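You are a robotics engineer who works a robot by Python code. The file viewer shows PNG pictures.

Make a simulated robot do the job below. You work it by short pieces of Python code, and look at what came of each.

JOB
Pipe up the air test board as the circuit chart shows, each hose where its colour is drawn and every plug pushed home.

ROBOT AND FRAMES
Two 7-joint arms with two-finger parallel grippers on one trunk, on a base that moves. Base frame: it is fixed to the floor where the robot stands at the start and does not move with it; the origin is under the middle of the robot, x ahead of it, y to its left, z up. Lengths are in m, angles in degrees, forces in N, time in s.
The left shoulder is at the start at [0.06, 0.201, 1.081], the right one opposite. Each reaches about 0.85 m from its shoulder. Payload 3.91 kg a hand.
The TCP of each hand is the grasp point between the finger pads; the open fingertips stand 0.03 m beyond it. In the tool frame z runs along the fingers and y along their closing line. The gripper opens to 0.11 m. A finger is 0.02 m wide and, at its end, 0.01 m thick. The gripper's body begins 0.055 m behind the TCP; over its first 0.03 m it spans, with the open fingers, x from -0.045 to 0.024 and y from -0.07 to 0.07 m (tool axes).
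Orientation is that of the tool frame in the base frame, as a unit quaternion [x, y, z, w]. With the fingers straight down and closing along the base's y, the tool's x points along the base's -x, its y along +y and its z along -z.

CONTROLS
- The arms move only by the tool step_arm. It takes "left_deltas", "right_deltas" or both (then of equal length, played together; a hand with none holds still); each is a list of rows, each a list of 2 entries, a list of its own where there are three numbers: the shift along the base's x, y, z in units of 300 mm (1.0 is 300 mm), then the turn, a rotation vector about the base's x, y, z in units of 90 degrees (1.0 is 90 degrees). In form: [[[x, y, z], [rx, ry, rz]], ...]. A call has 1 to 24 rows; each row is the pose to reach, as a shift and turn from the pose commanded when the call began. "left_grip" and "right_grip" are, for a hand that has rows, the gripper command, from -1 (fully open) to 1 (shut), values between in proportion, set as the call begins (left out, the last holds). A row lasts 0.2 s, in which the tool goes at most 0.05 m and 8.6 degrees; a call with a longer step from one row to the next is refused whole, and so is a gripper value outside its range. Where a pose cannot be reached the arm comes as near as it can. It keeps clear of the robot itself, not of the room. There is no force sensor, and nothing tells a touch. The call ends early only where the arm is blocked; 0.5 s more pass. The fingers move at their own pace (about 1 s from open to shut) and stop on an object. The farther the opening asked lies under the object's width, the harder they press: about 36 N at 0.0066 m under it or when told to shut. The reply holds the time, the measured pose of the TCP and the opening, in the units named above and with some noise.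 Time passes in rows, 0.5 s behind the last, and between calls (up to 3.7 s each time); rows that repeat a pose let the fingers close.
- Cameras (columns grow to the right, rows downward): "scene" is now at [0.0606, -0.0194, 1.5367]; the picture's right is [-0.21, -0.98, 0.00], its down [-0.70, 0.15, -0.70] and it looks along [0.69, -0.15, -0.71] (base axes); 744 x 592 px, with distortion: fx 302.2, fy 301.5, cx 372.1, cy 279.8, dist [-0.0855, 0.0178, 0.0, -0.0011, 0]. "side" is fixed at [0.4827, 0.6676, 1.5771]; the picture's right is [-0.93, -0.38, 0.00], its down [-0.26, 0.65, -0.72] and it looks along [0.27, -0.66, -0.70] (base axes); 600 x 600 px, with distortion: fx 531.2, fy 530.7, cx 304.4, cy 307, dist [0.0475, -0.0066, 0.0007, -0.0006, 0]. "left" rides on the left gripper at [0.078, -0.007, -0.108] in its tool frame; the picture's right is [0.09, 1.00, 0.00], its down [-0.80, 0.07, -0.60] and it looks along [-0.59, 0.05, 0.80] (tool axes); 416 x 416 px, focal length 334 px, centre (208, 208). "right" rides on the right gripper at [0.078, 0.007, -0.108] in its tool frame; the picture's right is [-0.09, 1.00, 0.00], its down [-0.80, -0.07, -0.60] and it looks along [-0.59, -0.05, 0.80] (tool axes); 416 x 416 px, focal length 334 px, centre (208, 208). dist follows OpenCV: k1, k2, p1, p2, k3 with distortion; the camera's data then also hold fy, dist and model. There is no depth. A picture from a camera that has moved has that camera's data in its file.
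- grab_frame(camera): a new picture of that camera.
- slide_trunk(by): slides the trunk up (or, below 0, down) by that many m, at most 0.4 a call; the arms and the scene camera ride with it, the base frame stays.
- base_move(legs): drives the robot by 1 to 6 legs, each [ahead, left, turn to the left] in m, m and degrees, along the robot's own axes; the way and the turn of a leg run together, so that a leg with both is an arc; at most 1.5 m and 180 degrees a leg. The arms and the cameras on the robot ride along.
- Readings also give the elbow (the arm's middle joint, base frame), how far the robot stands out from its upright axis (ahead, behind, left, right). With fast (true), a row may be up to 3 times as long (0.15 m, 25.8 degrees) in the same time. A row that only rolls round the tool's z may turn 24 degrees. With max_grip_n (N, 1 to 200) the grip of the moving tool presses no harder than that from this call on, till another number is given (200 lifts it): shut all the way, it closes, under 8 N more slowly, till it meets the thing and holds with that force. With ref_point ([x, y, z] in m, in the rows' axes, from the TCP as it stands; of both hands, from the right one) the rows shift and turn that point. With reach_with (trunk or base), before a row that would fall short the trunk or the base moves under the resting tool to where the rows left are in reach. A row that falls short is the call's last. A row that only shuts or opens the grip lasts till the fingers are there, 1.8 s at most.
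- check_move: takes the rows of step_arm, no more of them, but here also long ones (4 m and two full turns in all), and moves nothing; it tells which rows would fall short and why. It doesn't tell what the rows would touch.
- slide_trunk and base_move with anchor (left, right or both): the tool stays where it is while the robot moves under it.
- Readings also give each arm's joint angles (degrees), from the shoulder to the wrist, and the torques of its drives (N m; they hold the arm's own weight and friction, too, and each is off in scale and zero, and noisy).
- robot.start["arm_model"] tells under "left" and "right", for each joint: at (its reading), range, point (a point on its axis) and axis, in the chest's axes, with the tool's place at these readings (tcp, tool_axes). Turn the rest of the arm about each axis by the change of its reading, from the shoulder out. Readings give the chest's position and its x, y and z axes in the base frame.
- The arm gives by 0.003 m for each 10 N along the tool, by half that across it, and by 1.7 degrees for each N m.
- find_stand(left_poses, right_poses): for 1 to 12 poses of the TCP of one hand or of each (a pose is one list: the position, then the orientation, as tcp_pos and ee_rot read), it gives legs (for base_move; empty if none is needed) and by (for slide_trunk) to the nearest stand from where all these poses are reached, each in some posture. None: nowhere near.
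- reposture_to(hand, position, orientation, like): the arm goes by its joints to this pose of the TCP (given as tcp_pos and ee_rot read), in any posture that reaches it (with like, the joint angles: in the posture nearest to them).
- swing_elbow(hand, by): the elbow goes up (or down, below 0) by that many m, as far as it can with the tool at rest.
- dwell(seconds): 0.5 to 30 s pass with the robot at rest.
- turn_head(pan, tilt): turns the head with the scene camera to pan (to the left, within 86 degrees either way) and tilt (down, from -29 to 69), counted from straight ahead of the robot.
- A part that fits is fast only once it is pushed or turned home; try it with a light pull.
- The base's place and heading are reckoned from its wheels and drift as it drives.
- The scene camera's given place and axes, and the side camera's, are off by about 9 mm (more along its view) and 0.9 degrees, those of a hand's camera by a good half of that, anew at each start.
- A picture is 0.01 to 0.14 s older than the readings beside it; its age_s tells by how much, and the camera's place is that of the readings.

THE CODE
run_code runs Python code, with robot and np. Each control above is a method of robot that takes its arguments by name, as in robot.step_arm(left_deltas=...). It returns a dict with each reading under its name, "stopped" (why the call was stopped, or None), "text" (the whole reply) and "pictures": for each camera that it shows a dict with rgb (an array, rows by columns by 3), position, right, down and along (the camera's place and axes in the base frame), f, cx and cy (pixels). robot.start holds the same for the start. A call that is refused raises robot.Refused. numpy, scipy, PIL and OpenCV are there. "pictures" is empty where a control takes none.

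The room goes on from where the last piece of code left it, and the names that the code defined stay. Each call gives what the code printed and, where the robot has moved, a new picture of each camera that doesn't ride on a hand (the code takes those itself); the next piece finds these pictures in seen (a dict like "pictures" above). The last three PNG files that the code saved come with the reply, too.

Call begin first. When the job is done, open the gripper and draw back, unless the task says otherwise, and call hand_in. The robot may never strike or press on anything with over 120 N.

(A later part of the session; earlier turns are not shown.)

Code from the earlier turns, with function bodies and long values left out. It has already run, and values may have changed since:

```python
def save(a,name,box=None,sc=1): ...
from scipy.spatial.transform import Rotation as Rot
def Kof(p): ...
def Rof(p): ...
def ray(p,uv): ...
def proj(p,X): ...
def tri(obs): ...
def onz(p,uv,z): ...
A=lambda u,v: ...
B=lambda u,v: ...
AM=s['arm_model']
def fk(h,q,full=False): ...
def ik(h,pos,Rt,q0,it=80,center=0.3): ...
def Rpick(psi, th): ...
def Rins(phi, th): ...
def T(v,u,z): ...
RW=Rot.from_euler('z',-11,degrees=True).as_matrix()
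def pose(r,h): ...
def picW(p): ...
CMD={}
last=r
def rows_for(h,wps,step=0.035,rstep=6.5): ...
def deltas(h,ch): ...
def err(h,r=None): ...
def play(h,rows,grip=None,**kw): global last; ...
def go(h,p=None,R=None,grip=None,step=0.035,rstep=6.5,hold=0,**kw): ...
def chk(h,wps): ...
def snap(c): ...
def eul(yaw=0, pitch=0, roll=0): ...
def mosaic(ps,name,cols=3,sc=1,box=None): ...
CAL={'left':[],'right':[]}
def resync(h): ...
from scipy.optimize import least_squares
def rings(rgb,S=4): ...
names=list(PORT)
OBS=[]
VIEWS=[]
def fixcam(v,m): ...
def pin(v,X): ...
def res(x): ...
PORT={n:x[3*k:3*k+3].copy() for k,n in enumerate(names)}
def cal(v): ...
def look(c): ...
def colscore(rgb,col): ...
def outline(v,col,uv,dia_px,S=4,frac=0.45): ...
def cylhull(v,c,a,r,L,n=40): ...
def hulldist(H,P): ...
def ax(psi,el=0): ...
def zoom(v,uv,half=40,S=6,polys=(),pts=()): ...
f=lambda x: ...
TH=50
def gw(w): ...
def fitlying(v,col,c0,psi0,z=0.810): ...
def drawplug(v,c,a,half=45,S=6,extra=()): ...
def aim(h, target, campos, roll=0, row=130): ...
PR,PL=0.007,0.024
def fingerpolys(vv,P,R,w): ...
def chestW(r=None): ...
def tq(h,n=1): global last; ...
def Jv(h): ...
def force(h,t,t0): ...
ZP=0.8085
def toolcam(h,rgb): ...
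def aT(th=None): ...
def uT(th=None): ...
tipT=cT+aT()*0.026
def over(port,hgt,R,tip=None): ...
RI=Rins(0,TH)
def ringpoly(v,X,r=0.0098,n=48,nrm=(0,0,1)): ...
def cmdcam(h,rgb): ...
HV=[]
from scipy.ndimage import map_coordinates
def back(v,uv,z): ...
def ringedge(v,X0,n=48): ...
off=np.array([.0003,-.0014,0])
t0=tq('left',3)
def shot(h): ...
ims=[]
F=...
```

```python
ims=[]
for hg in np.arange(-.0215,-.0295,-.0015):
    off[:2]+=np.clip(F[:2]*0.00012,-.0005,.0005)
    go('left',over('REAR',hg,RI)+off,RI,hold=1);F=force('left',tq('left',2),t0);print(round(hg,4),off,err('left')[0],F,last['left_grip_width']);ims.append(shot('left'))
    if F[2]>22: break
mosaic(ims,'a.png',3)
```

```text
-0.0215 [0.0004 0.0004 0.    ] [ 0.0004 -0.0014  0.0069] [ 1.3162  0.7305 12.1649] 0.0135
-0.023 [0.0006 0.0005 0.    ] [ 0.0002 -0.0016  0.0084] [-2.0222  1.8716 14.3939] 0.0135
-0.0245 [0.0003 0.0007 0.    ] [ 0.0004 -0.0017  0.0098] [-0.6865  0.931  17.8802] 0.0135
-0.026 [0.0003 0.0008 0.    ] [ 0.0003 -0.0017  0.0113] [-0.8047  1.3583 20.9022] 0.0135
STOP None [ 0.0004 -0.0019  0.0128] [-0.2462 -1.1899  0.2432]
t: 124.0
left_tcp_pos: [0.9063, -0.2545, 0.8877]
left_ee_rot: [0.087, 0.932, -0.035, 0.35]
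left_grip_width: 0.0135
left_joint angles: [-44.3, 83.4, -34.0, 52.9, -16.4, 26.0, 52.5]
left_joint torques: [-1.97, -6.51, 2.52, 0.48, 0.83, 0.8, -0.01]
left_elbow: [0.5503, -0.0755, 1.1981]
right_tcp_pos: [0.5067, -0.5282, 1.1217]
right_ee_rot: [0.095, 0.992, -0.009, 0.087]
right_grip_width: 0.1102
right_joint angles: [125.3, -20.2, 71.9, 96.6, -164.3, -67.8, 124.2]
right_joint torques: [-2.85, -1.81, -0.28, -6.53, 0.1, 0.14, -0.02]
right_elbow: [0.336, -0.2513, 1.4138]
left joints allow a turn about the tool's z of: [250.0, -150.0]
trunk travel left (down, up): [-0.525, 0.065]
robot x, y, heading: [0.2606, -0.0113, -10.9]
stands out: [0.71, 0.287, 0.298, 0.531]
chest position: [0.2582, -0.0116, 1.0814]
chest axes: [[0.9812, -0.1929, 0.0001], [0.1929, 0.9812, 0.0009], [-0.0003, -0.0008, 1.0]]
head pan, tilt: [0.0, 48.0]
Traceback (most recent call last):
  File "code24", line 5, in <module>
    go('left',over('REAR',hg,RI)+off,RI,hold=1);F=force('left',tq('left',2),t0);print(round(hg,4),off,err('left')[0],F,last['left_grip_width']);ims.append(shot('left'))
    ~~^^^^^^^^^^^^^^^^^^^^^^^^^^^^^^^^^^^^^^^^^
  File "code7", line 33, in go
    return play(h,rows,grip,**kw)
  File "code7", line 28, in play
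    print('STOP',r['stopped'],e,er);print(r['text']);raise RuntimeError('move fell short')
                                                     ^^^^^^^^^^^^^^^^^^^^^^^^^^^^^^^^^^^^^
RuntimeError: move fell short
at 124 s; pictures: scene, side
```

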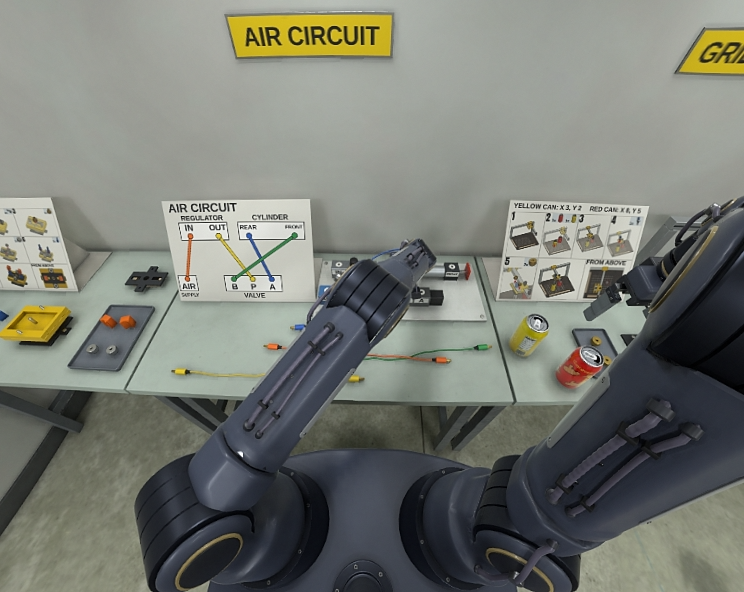

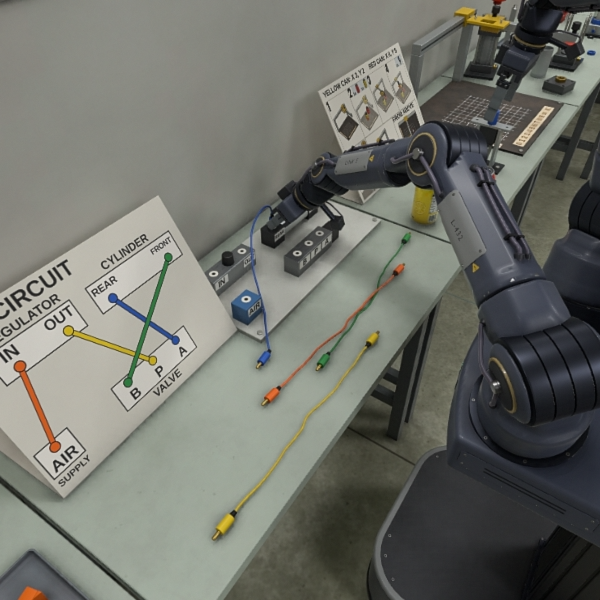

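```python
TOL=[0.012]
def play(h,rows,grip=None,**kw):
    global last
    for i in range(0,len(rows),24):
        ch=rows[i:i+24];a={h+'_deltas':deltas(h,ch)}
        if grip is not None:a[h+'_grip']=grip
        r=robot.step_arm(**a,**kw);last=r
        CMD[h]=(ch[-1][0].copy(),ch[-1][1].copy())
        e,er=err(h)
        if r['stopped'] or np.linalg.norm(e)>TOL[0] or np.linalg.norm(er)>3 or 'out of reach' in r['text']:
            print('STOP',r['stopped'],e,er);print(r['text']);raise RuntimeError('move fell short')
    return r
TOL[0]=0.02
print(force('left',tq('left',2),t0));ims=[shot('left')]
off=np.array([.0005,-.0006,0])
for hg in (-.018,-.0147,-.0135,-.0125):
    go('left',over('REAR',hg,RI)+off,RI,hold=1);F=force('left',tq('left',2),t0);print(round(hg,4),off,err('left')[0],F,last['left_grip_width']);ims.append(shot('left'))
    if F[2]<-3: break
mosaic(ims,'a.png',3)
```

```text
[-3.0776  1.8217 22.2007]
-0.018 [ 0.0005 -0.0006  0.    ] [ 0.0005 -0.0005  0.0035] [-0.7645  1.9694  7.9023] 0.0135
-0.0147 [ 0.0005 -0.0006  0.    ] [ 0.0007 -0.0005  0.0003] [1.1262 0.8179 2.6911] 0.0135
-0.0135 [ 0.0005 -0.0006  0.    ] [ 0.0008 -0.0005 -0.0008] [1.1282 0.0311 0.602 ] 0.0135
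-0.0125 [ 0.0005 -0.0006  0.    ] [ 0.0001  0.001  -0.0025] [ 0.8289 -0.6498 -2.4911] 0.0135
at 129 s; pictures: scene, side, a.png
```

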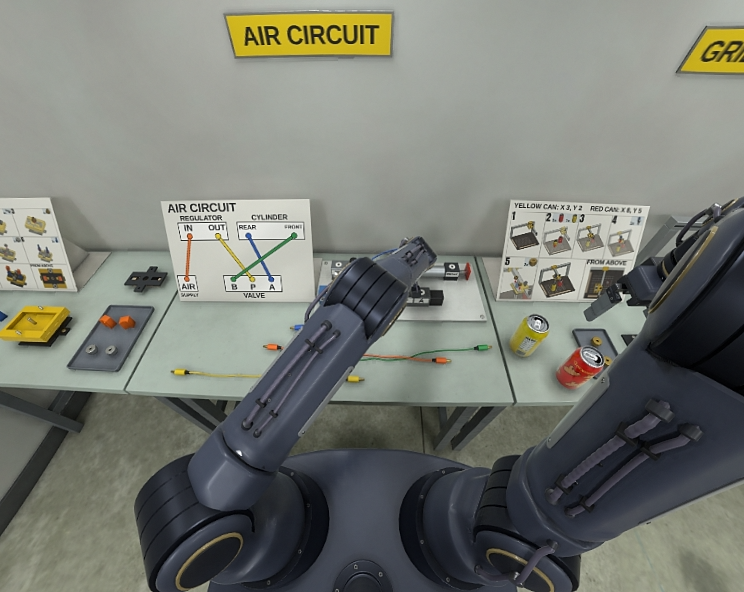

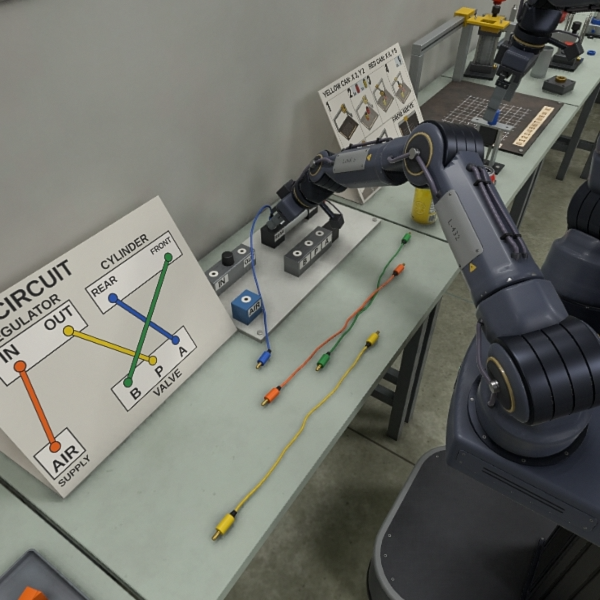

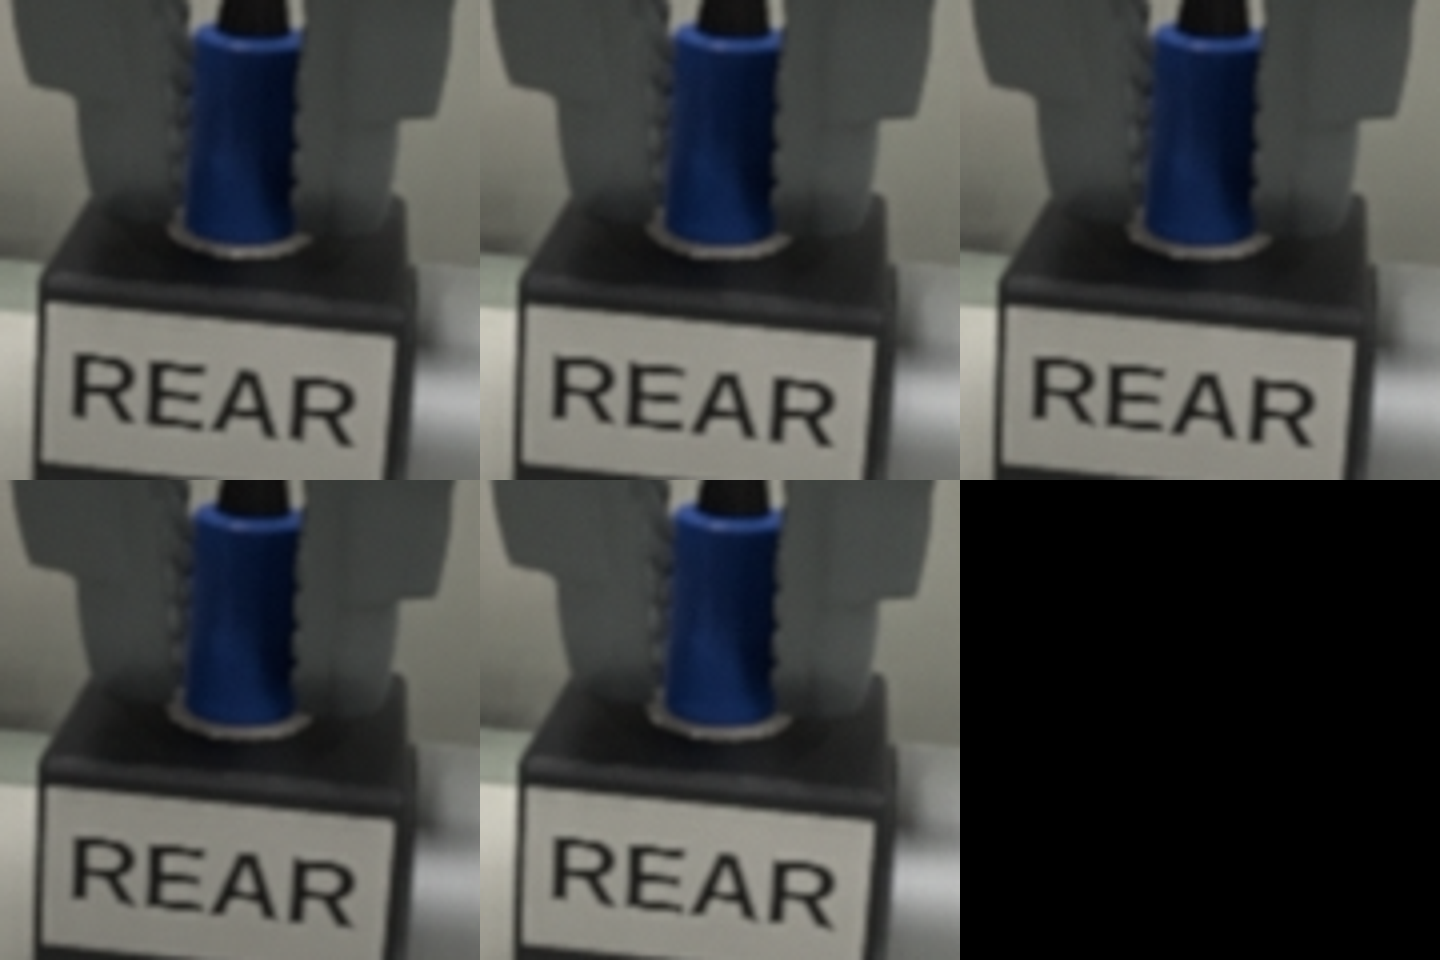

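```python
go('left',over('REAR',-.019,RI)+off,RI,hold=1);go('left',over('REAR',-.0145,RI)+off,RI,hold=1)
go('left',grip=gw(.032),hold=4);print(last['left_grip_width'],force('left',tq('left',2),t0));ims=[shot('left')]
TOL[0]=.012
go('left',CMD['left'][0]+[-.03,0,.01],step=.01,hold=1);v=look('left');ims.append(zoom(v,pin(v,PORT['REAR']+[0,0,.01]),60,4)[::-1,::-1])
go('left',CMD['left'][0]+[-.09,0,.05],step=.02,hold=1);v=look('left')
mosaic(ims,'a.png',2);save(v['rgb'][::-1,::-1].copy(),'b.png',None,2)
go('left',[.66,.05,1.05],step=.03);go('left',[.62,.36,1.12],eul(0,20));print(last['left_joint angles'])
```

```text
0.0316 [ 0.3576 -0.0368  0.1126]
[-114.4, 18.2, -135.9, 114.9, 2.4, 52.2, -24.3]
at 139 s; pictures: scene, side, a.png, b.png
```

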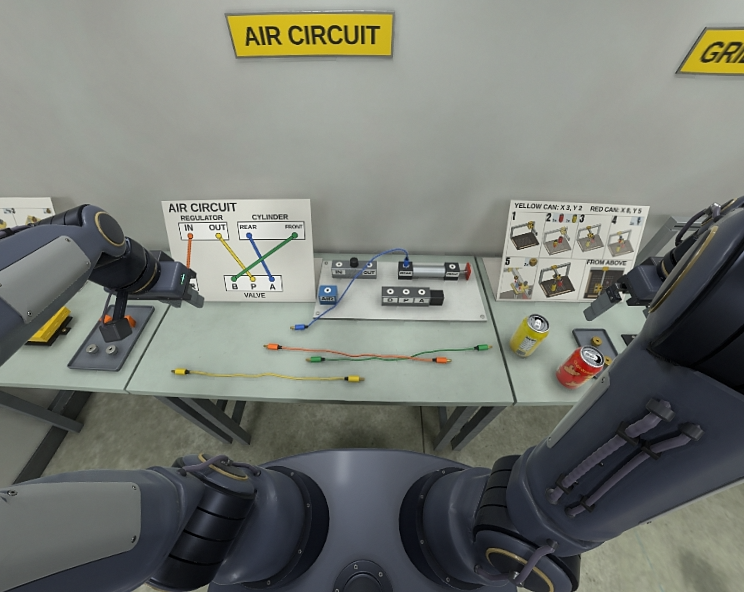

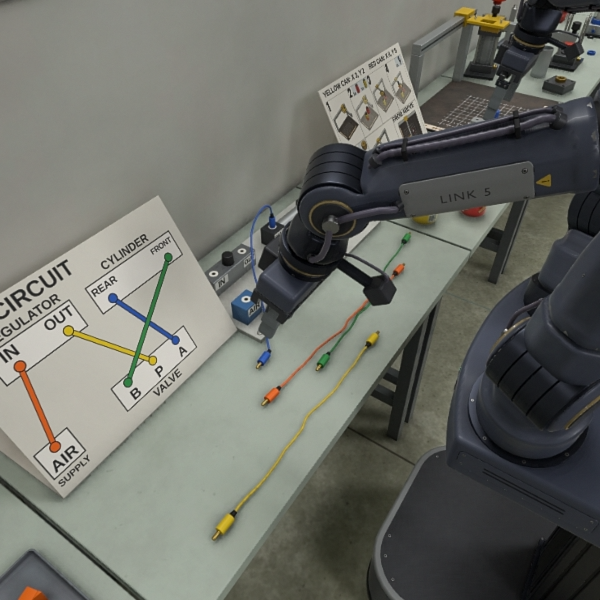

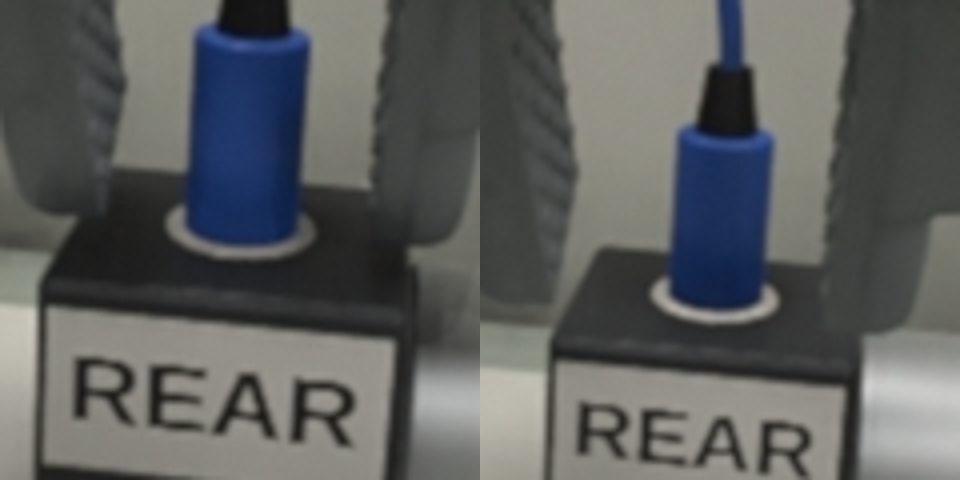

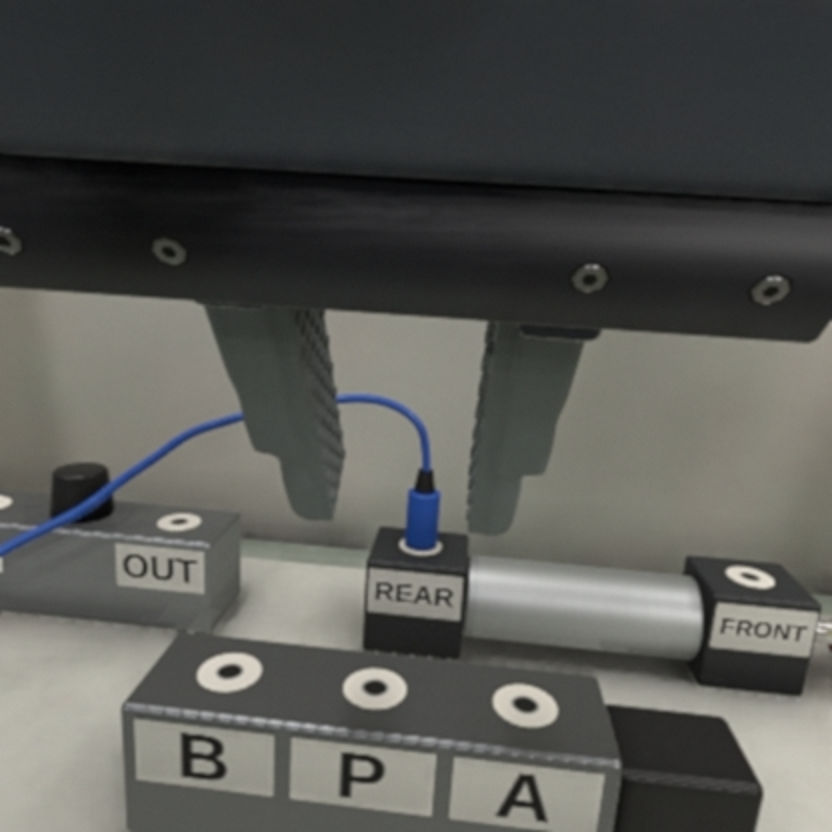

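```python
def toChest(p,R):
    cp,cR=chestW();return cR.T@(p-cp),cR.T@R
print(chestW())
def chestW(r=None):
    r=r or last;hd=np.radians(r['robot x, y, heading'][2])
    return RW.T@np.array(r['chest position']),RW.T@Rot.from_euler('z',hd).as_matrix()
def repost(h,p,R,q0=None):
    global last
    p=np.array(p,float);q,e=ik(h,*toChest(p,R),AM[h]['at'] if q0 is None else q0,center=.3 if q0 is None else 0)
    r=robot.reposture_to(hand=h,position=(RW@p).tolist(),orientation=Rot.from_matrix(RW@R).as_quat().tolist(),like=q.tolist());last=r
    CMD[h]=(p,R);print(h,'like',q.round(),round(e,4),'got',r[h+'_joint angles'],r['stopped'],err(h))
repost('right',[.64,-.22,1.13],eul(0,0))
repost('left',[.62,.42,1.13],eul(0,0))
```

```text
(array([0.2573, 0.0394, 1.0805]), array([[ 1.    ,  0.0021,  0.0009],
       [-0.0021,  1.    , -0.0002],
       [-0.0009,  0.0003,  1.    ]]))
right like [ -8.   4.  -2. 101. -20.  78.  10.] 0.0 got [-6.2, 4.0, -0.4, 100.5, -20.3, 78.1, 10.5] None (array([ 0.0001, -0.0015, -0.0007]), array([ 0.1251, -0.1031, -0.2501]))
left like [  3.   1. -12.  96. -20.  78. -12.] 0.0 got [-11.8, 0.6, -27.1, 96.2, -19.4, 78.2, -12.2] None (array([-0.0001, -0.0011,  0.0004]), array([ 0.1361, -0.2172, -0.2501]))
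at 149 s; pictures: scene, side
```

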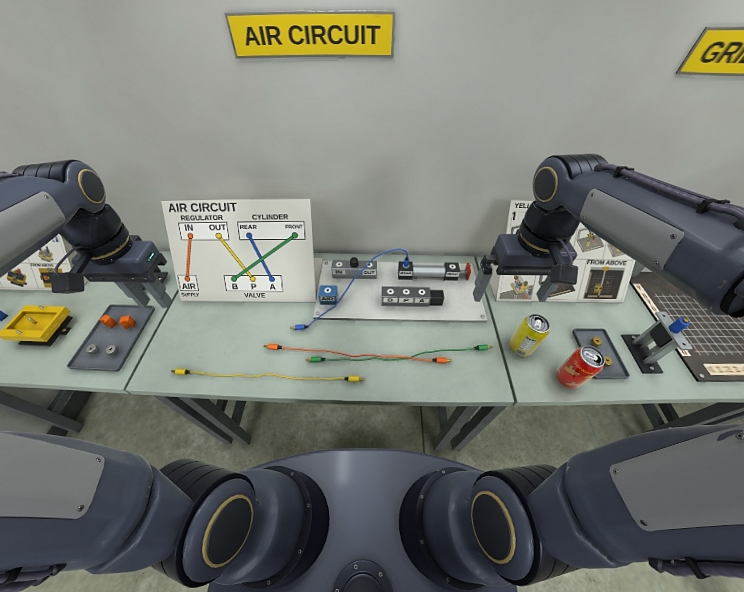

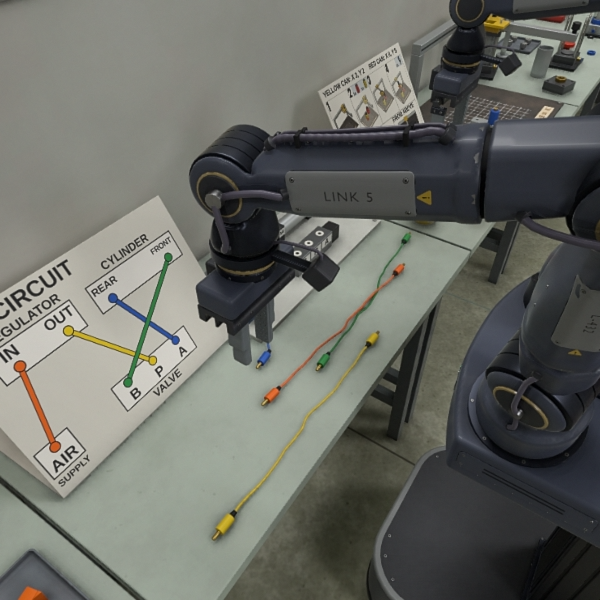

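```python
sc=look('scene')
for n in names: print(n,proj(sc,PORT[n]),end='; ')
print();print('check blueR old',proj(sc,[.7545,.002,.8085]))
save(sc['rgb'],'a.png',(250,230,520,400),5)
c=onz(sc,(299,327),ZP);print(c)
R=Rpick(90,TH);go('right',[.72,.0,1.05],eul(40,20));go('right',[.74,.19,.95],R,grip=gw(.04),hold=1);print(last['right_joint angles'])
v=look('right');save(v['rgb'],'b.png',None,2)
```

```text
AIR [331.3299 296.5851]; IN [342.2501 270.4091]; OUT [372.4612 270.7561]; REAR [408.8162 271.1982]; FRONT [455.1318 271.7705]; B [393.8461 297.4293]; P [409.4938 297.6042]; A [425.1097 297.773 ]; 
check blueR old [385.1653 336.375 ]
[0.7853 0.2457 0.8085]
[-15.6, 56.8, 11.8, 88.4, 38.5, 29.6, 78.3]
at 157 s; pictures: scene, side, a.png, b.png
```

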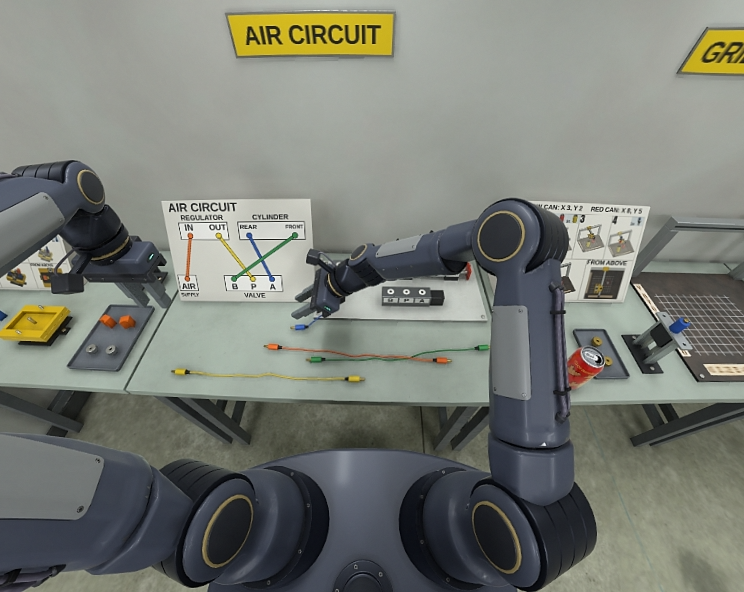

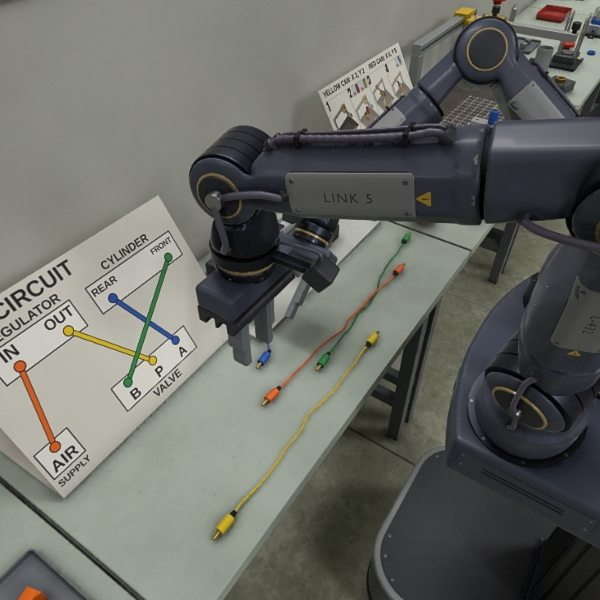

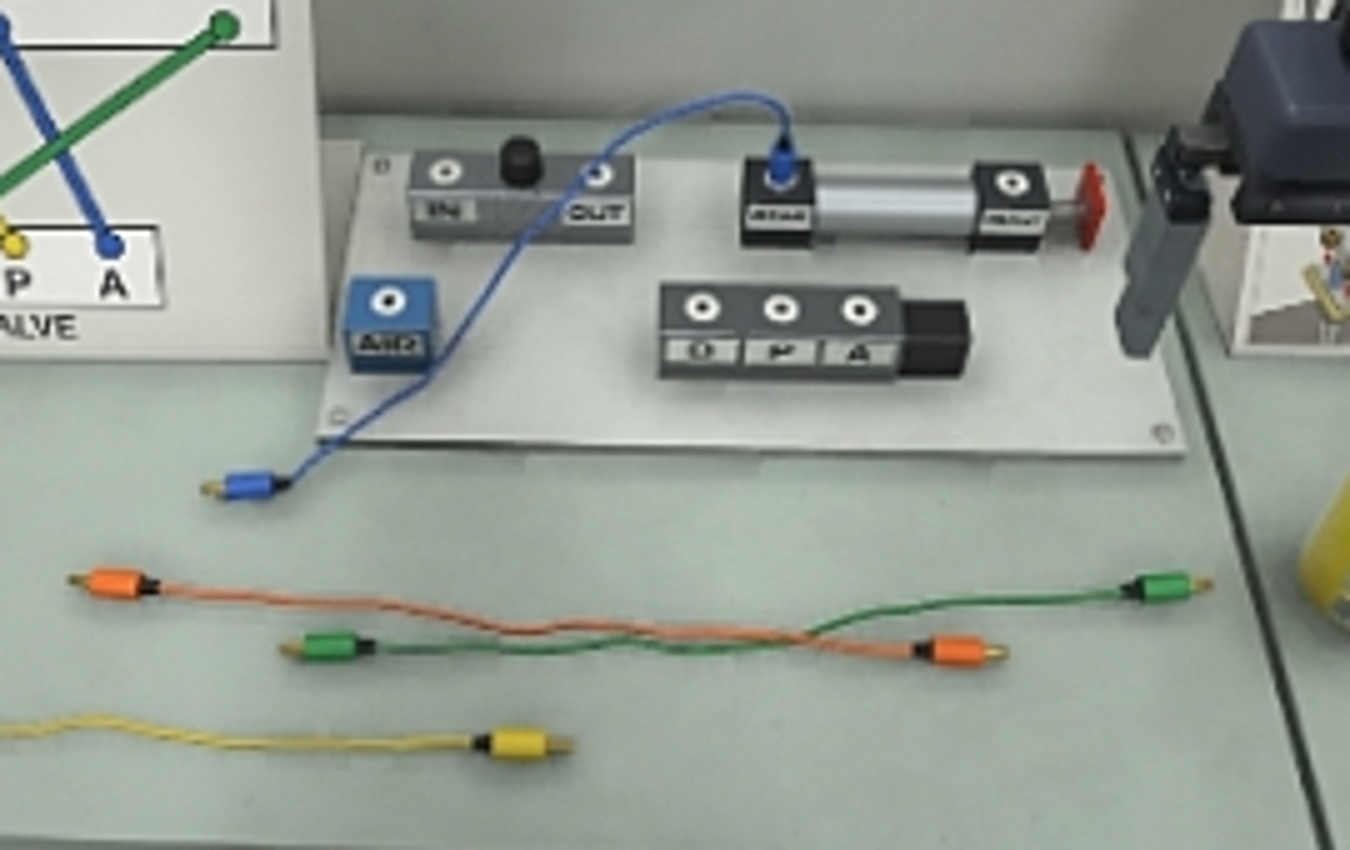

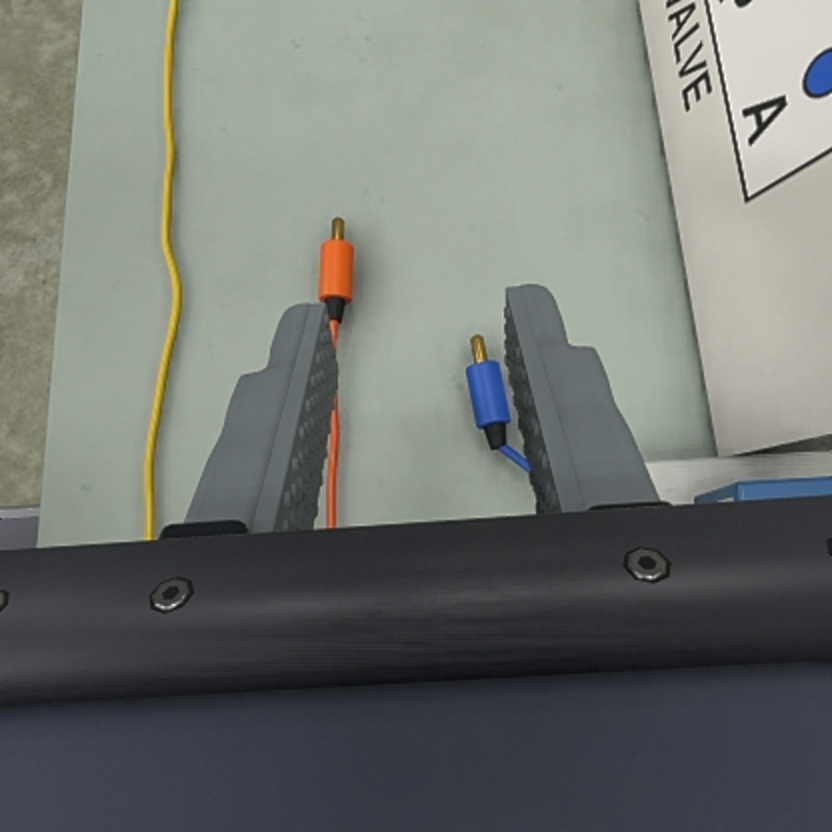

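```python
c,psi,rr=fitlying(v,'blue',back(v,(244,198),ZP)[0],100,z=ZP);print(c,psi,rr)
co,po,rr=fitlying(v,'orange',back(v,(168,135),ZP)[0],90,z=ZP);print(co,po,rr)
mosaic([drawplug(v,c,ax(psi))],'a.png',1)
vv=cal(CAL['left'][1])
print('AIR top corners',back(vv,np.array([(858-499,93),(942-499,103),(923-499,158),(853-499,150)])/1.2,.857))
vv=cal(CAL['right'][1])
print('valve top corners',back(vv,np.array([(714-499,57),(952-499,40),(938-499,106),(719-499,124)])/1.2,.857))
print('chart bottom',back(v,[(358,228),(320,0)],.802))
for ps in (psi,90,85,80):
    R=Rpick(ps,TH);P=np.r_[(c-.0195*ax(ps))[:2],.8284]
    print(ps,[P+R@np.array(q) for q in [(-.045,-.07,-.055),(-.045,.07,-.055),(-.045,.07,-.085)]])
```

```text
[0.762  0.2287 0.8085] 96.09822675104297 0.006968492119136477
[0.6998 0.291  0.8085] 85.71449815749875 0.007090207589005435
AIR top corners [[0.8378 0.1224 0.857 ]
 [0.8391 0.1768 0.857 ]
 [0.8762 0.1777 0.857 ]
 [0.8749 0.1284 0.857 ]]
valve top corners [[ 0.8318 -0.138   0.857 ]
 [ 0.836  -0.0019  0.857 ]
 [ 0.8743 -0.0015  0.857 ]
 [ 0.8724 -0.1409  0.857 ]]
chart bottom [[0.8529 0.1962 0.802 ]
 [0.8535 0.4219 0.802 ]]
96.09822675104297 [array([0.702 , 0.1312, 0.8293]), array([0.8412, 0.1461, 0.8293]), array([0.8436, 0.1232, 0.8486])]
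90 [array([0.692 , 0.1381, 0.8293]), array([0.832 , 0.1381, 0.8293]), array([0.832 , 0.1151, 0.8486])]
85 [array([0.6843, 0.1446, 0.8293]), array([0.8238, 0.1324, 0.8293]), array([0.8218, 0.1095, 0.8486])]
80 [array([0.6773, 0.1517, 0.8293]), array([0.8152, 0.1273, 0.8293]), array([0.8112, 0.1047, 0.8486])]
at 157 s; pictures: a.png
```

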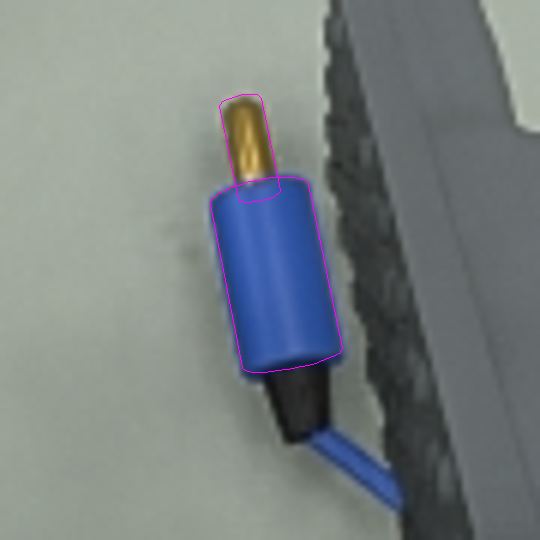

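```python
def lookc(h): return cmdcam(h,look(h)['rgb'])
def descend(h,col,c,psi,yaw=None,w=.036,zs=(.865,.836)):
    for z in zs:
        y=psi if yaw is None else yaw
        go(h,np.r_[(c-.0195*ax(y))[:2],z],Rpick(y,TH),grip=gw(w),step=.012,hold=1)
        v=lookc(h);c,psi,rr=fitlying(v,col,c,psi,z=ZP);print(z,c,round(psi,1),round(rr,4),err(h)[0])
    return c,psi,v
def touch(h,c,y):
    xy=(c-.0195*ax(y))[:2];R=Rpick(y,TH)
    go(h,np.r_[xy,.833],R,hold=1);t0=tq(h,3)
    for z in np.arange(.831,.8215,-.001):
        go(h,np.r_[xy,z],R,hold=1);F=force(h,tq(h,2),t0);print(round(z,4),F)
        if F[2]>2.5: break
    zc=z+F[2]/3200
    go(h,np.r_[xy,zc+.0009],R,hold=1);print('contact',zc)
    return zc,t0
c,psi,v=descend('right','blue',c,psi,86)
save(v['rgb'],'b.png',None,2)
```

```text
0.865 [0.7628 0.2296 0.8085] 95.8 0.007 [-0.0011 -0.0004  0.0005]
0.836 [0.7631 0.2302 0.8085] 95.8 0.0071 [-0.001  -0.0003 -0.001 ]
at 160 s; pictures: scene, side, b.png
```

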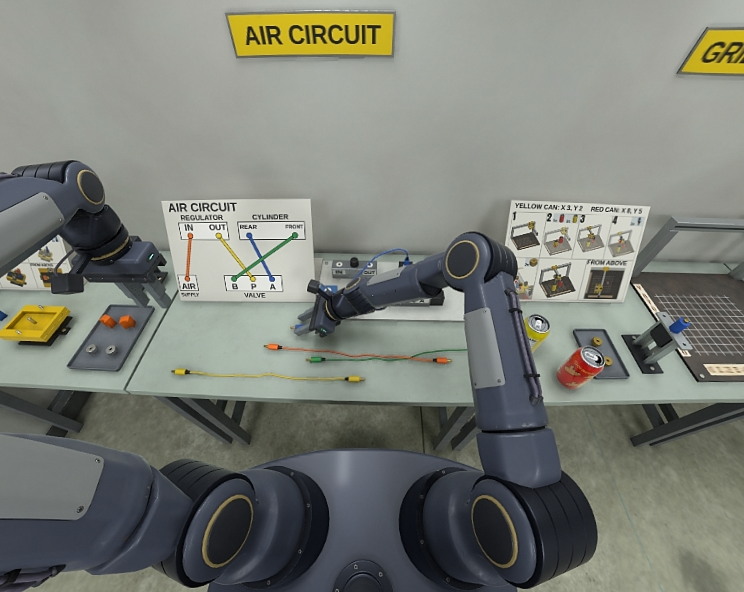

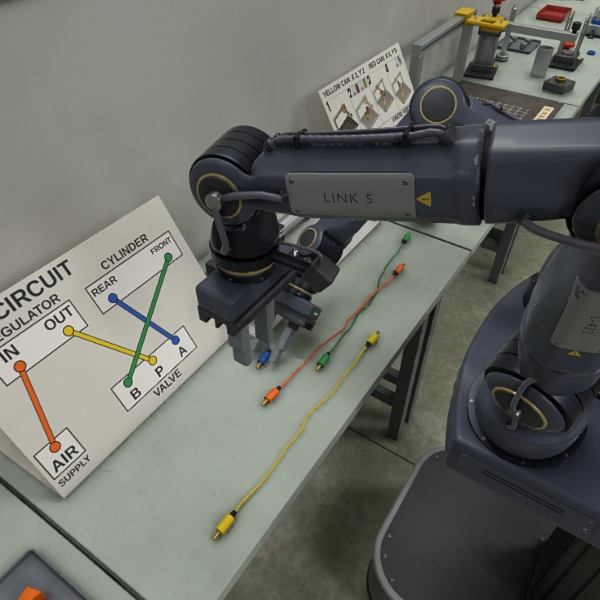

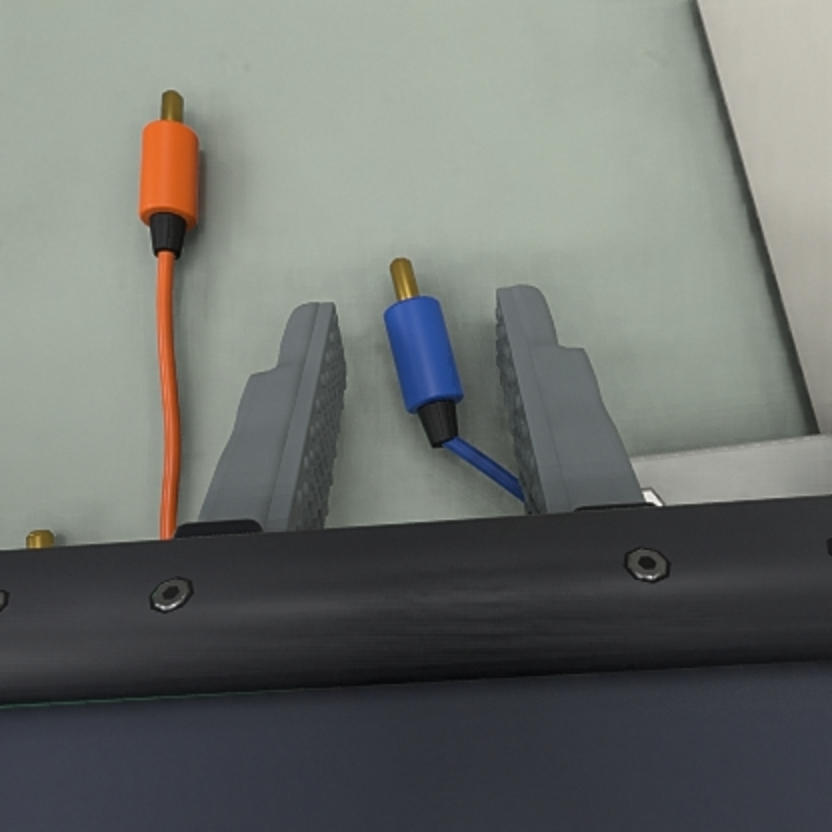

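```python
zc,t0=touch('right',c,86)
def shut(h):
    go(h,grip=gw(.02),hold=2);go(h,grip=1,hold=5);print('width',last[h+'_grip_width'])
def inhand(h,col,rad=0.0199,show=True):
    v=toolcam(h,look(h)['rgb']);c0=0.0195*aT()-rad*uT()
    o=outline(v,col,pin(v,c0),0.014*334/np.linalg.norm(c0-v['position']))
    f=lambda x:hulldist(cylhull(v,c0+aT()*x[0]+[0,x[1],0],aT(),PR,PL),o)
    x=least_squares(f,[0,0],loss='cauchy',f_scale=.5,x_scale=.001).x;cT=c0+aT()*x[0]+[0,x[1],0];print('in hand shift mm',x*1000)
    return cT,drawplug(v,cT,aT(),60,6)
shut('right');print(force('right',tq('right',2),t0))
go('right',CMD['right'][0]+[0,-.005,.015],step=.01,hold=1)
cT,im=inhand('right','blue');mosaic([im],'a.png',1)
```

```text
0.831 [-0.7073 -1.1667  0.437 ]
0.83 [-0.2506 -0.3162  0.0872]
0.829 [-0.3015 -0.397   0.3335]
0.828 [-0.0842 -0.4328  0.4437]
0.827 [-0.1082 -0.042   0.1995]
0.826 [-0.3217 -0.2181  2.8752]
contact 0.8268985037890689
width 0.0132
[-0.043  -0.612   0.7566]
in hand shift mm [-0.0551 -0.0487]
at 173 s; pictures: scene, side, a.png
```

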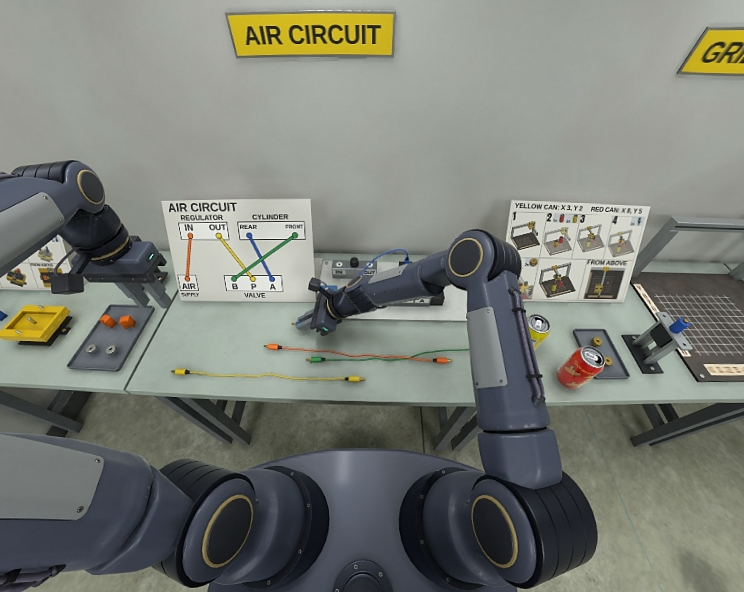

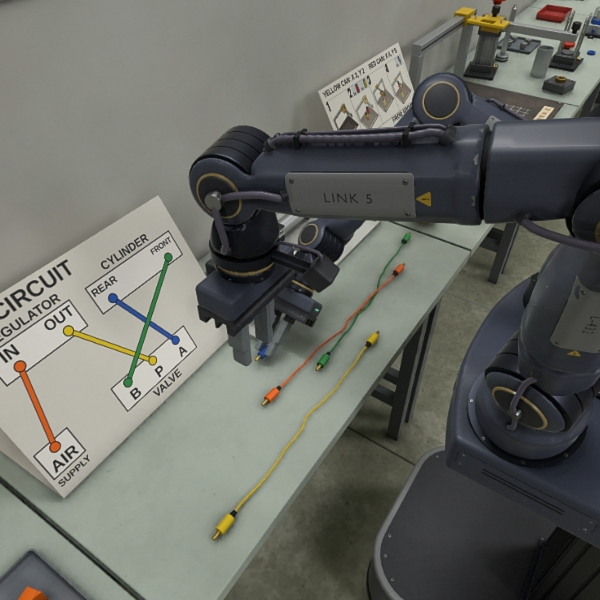

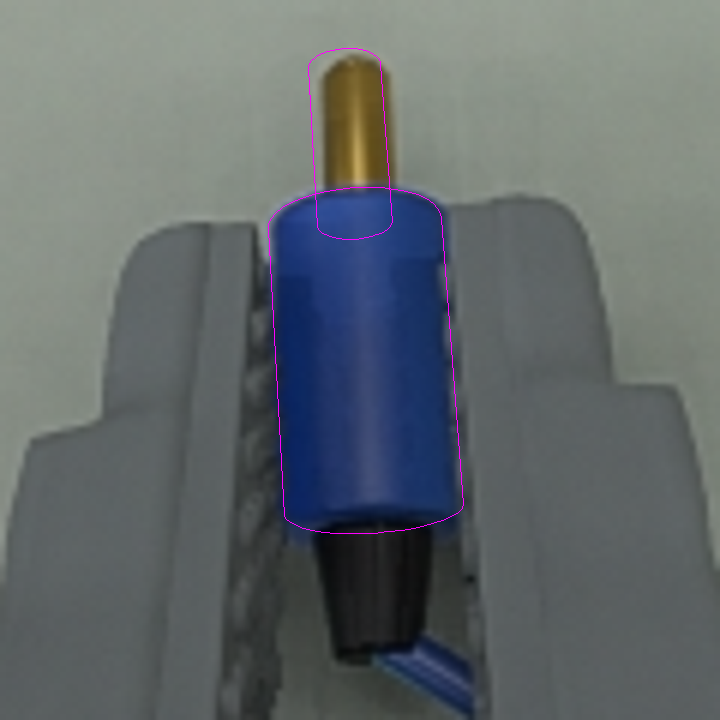

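```python
def stem(v,cT,a):
    # centre line of the brass stem, as lateral (tool y) offsets at axial stations
    im=v['rgb'].astype(float);g=(im[...,0]+im[...,1])/2-im[...,2];out=[]
    ys=np.linspace(-.006,.006,61)
    for s_ in (.017,.019,.021,.023):
        uv=pin(v,cT+a*s_+np.outer(ys,[0,1,0]));p=map_coordinates(g,[uv[:,1],uv[:,0]],order=1);bg=(p[:6].mean()+p[-6:].mean())/2
        m=np.where(p>bg+.3*(p.max()-bg))[0];out.append((ys[m[0]]+ys[m[-1]])/2)
    return np.array(out)
print(stem(toolcam('right',look('right')['rgb']),cT,aT())*1000)
go('right',[.745,.17,.90],step=.02)
pO,RO=aim('left',[.9,-.08,.88],np.array([.56,.36,1.04]),row=110);print(pO);go('left',pO,RO)
RI=Rins(0,TH)
wps=[(np.array([.73,.02,.94]),CMD['right'][1]),(np.array([.76,-.16,.96]),RI)]
print(chk('right',wps))
go('right',*wps[0],step=.025);a1=look('left')
go('right',*wps[1],step=.025,hold=1);a2=look('left');print(last['right_joint angles'],last['left_joint angles'])
mosaic([a1['rgb'][280::-1,::-1],a2['rgb'][280::-1,::-1]],'a.png',2,2)
save(look('right')['rgb'][::-1,::-1].copy(),'b.png',None,1.5)
```

```text
[0.7 0.8 0.9 0.9]
[0.6564 0.2522 1.0385]
every row is in reach
[-44.4, 38.3, -52.0, 122.4, -39.2, -11.8, 43.7] [-13.8, 7.5, -40.4, 127.7, 61.8, 46.2, -128.6]
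at 184 s; pictures: scene, side, a.png, b.png
```

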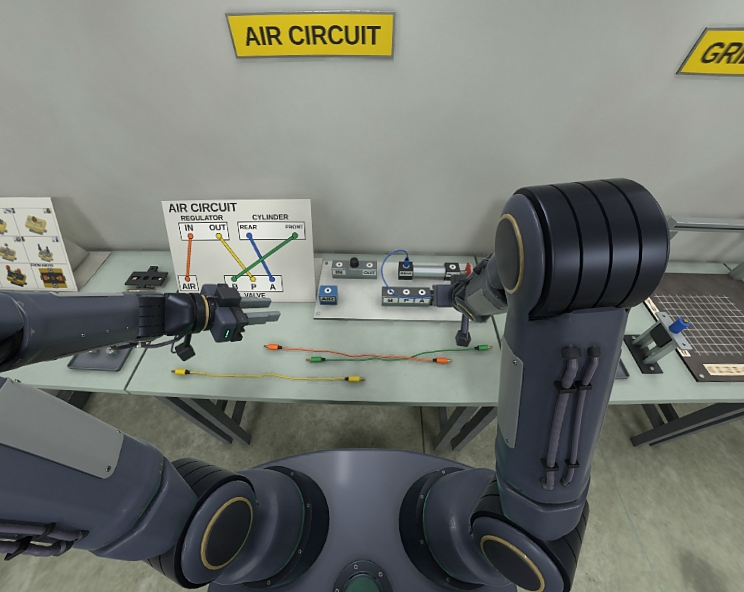

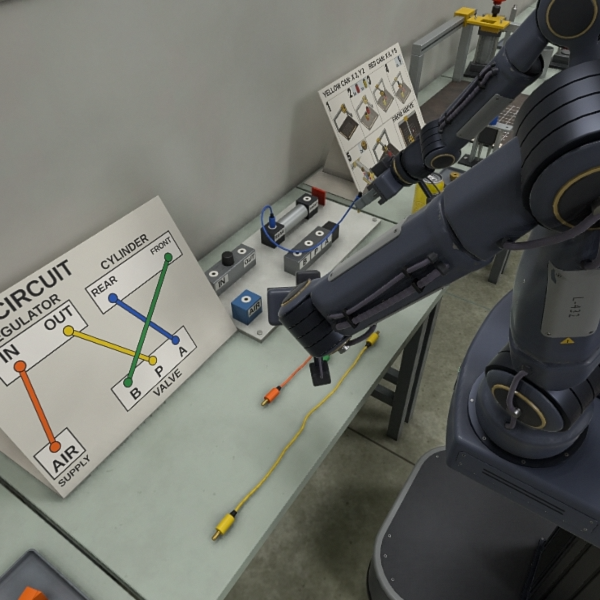

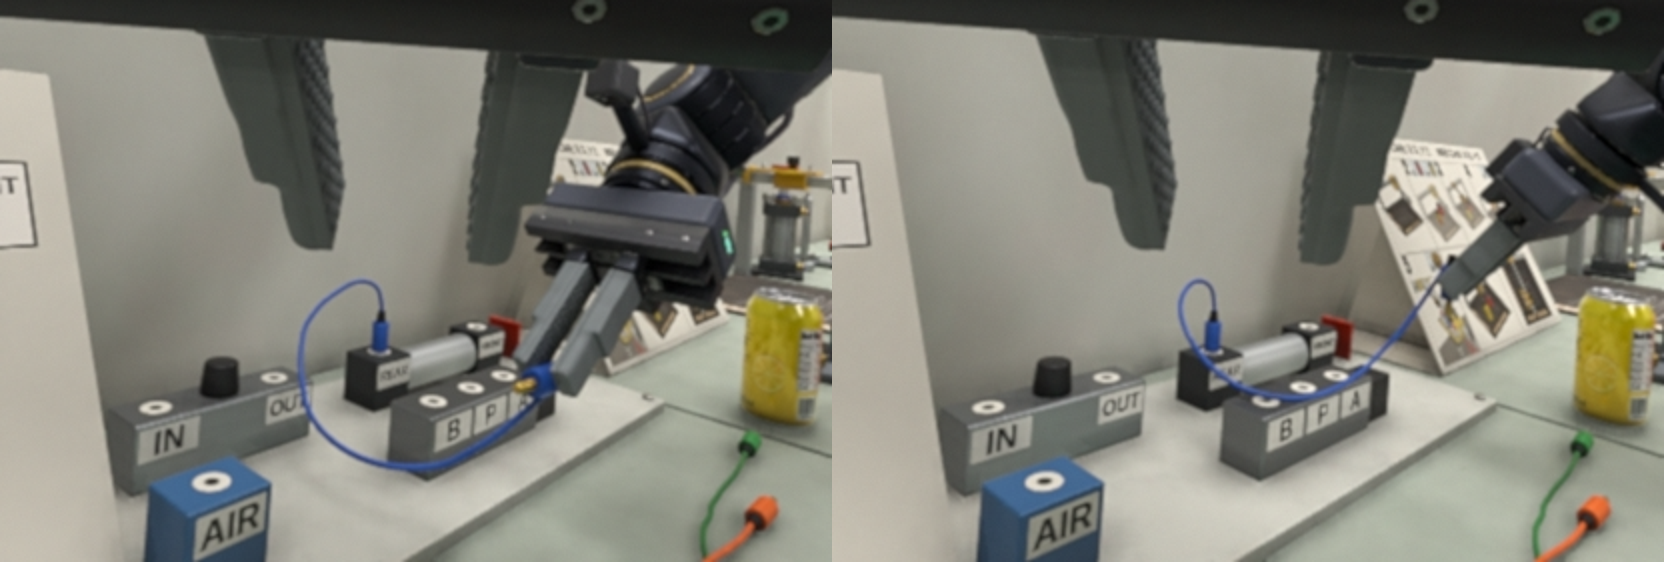

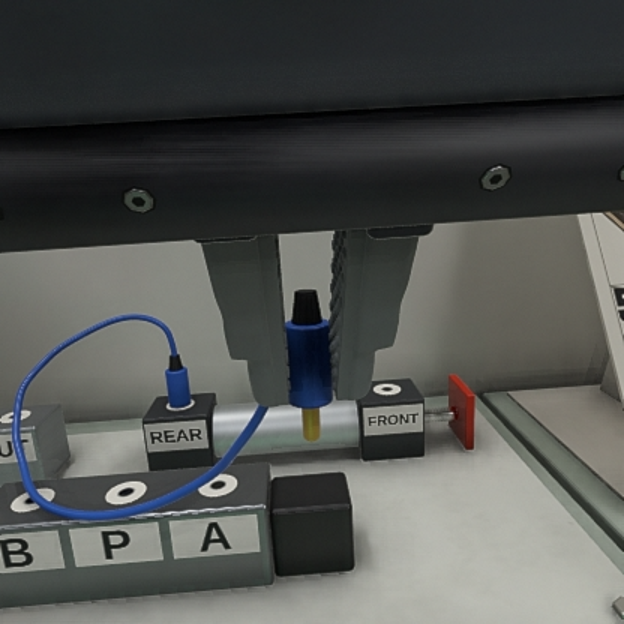

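```python
ims=[]
for p in ([.84,-.15,1.13],[.86,-.30,1.07],[.84,-.33,1.01]):
    go('right',p,RI,step=.02,hold=1);ims.append(look('left')['rgb'][280::-1,::-1]);print(last['right_joint angles'],np.linalg.norm(CMD['right'][0]+[.02,0,0]-PORT['REAR']-[0,0,.035]))
mosaic(ims,'a.png',3,1.5)
save(look('right')['rgb'][::-1,::-1].copy(),'b.png',None,1.5)
```

```text
[-24.7, 20.5, -16.5, 94.5, -33.2, 31.8, 26.8] 0.26774598714882764
[7.4, 23.5, -4.5, 90.5, -15.5, 23.3, -6.6] 0.2965211080411088
[18.1, 25.8, 0.2, 96.4, -12.5, 14.1, -14.6] 0.2966397767024169
at 191 s; pictures: scene, side, a.png, b.png
```

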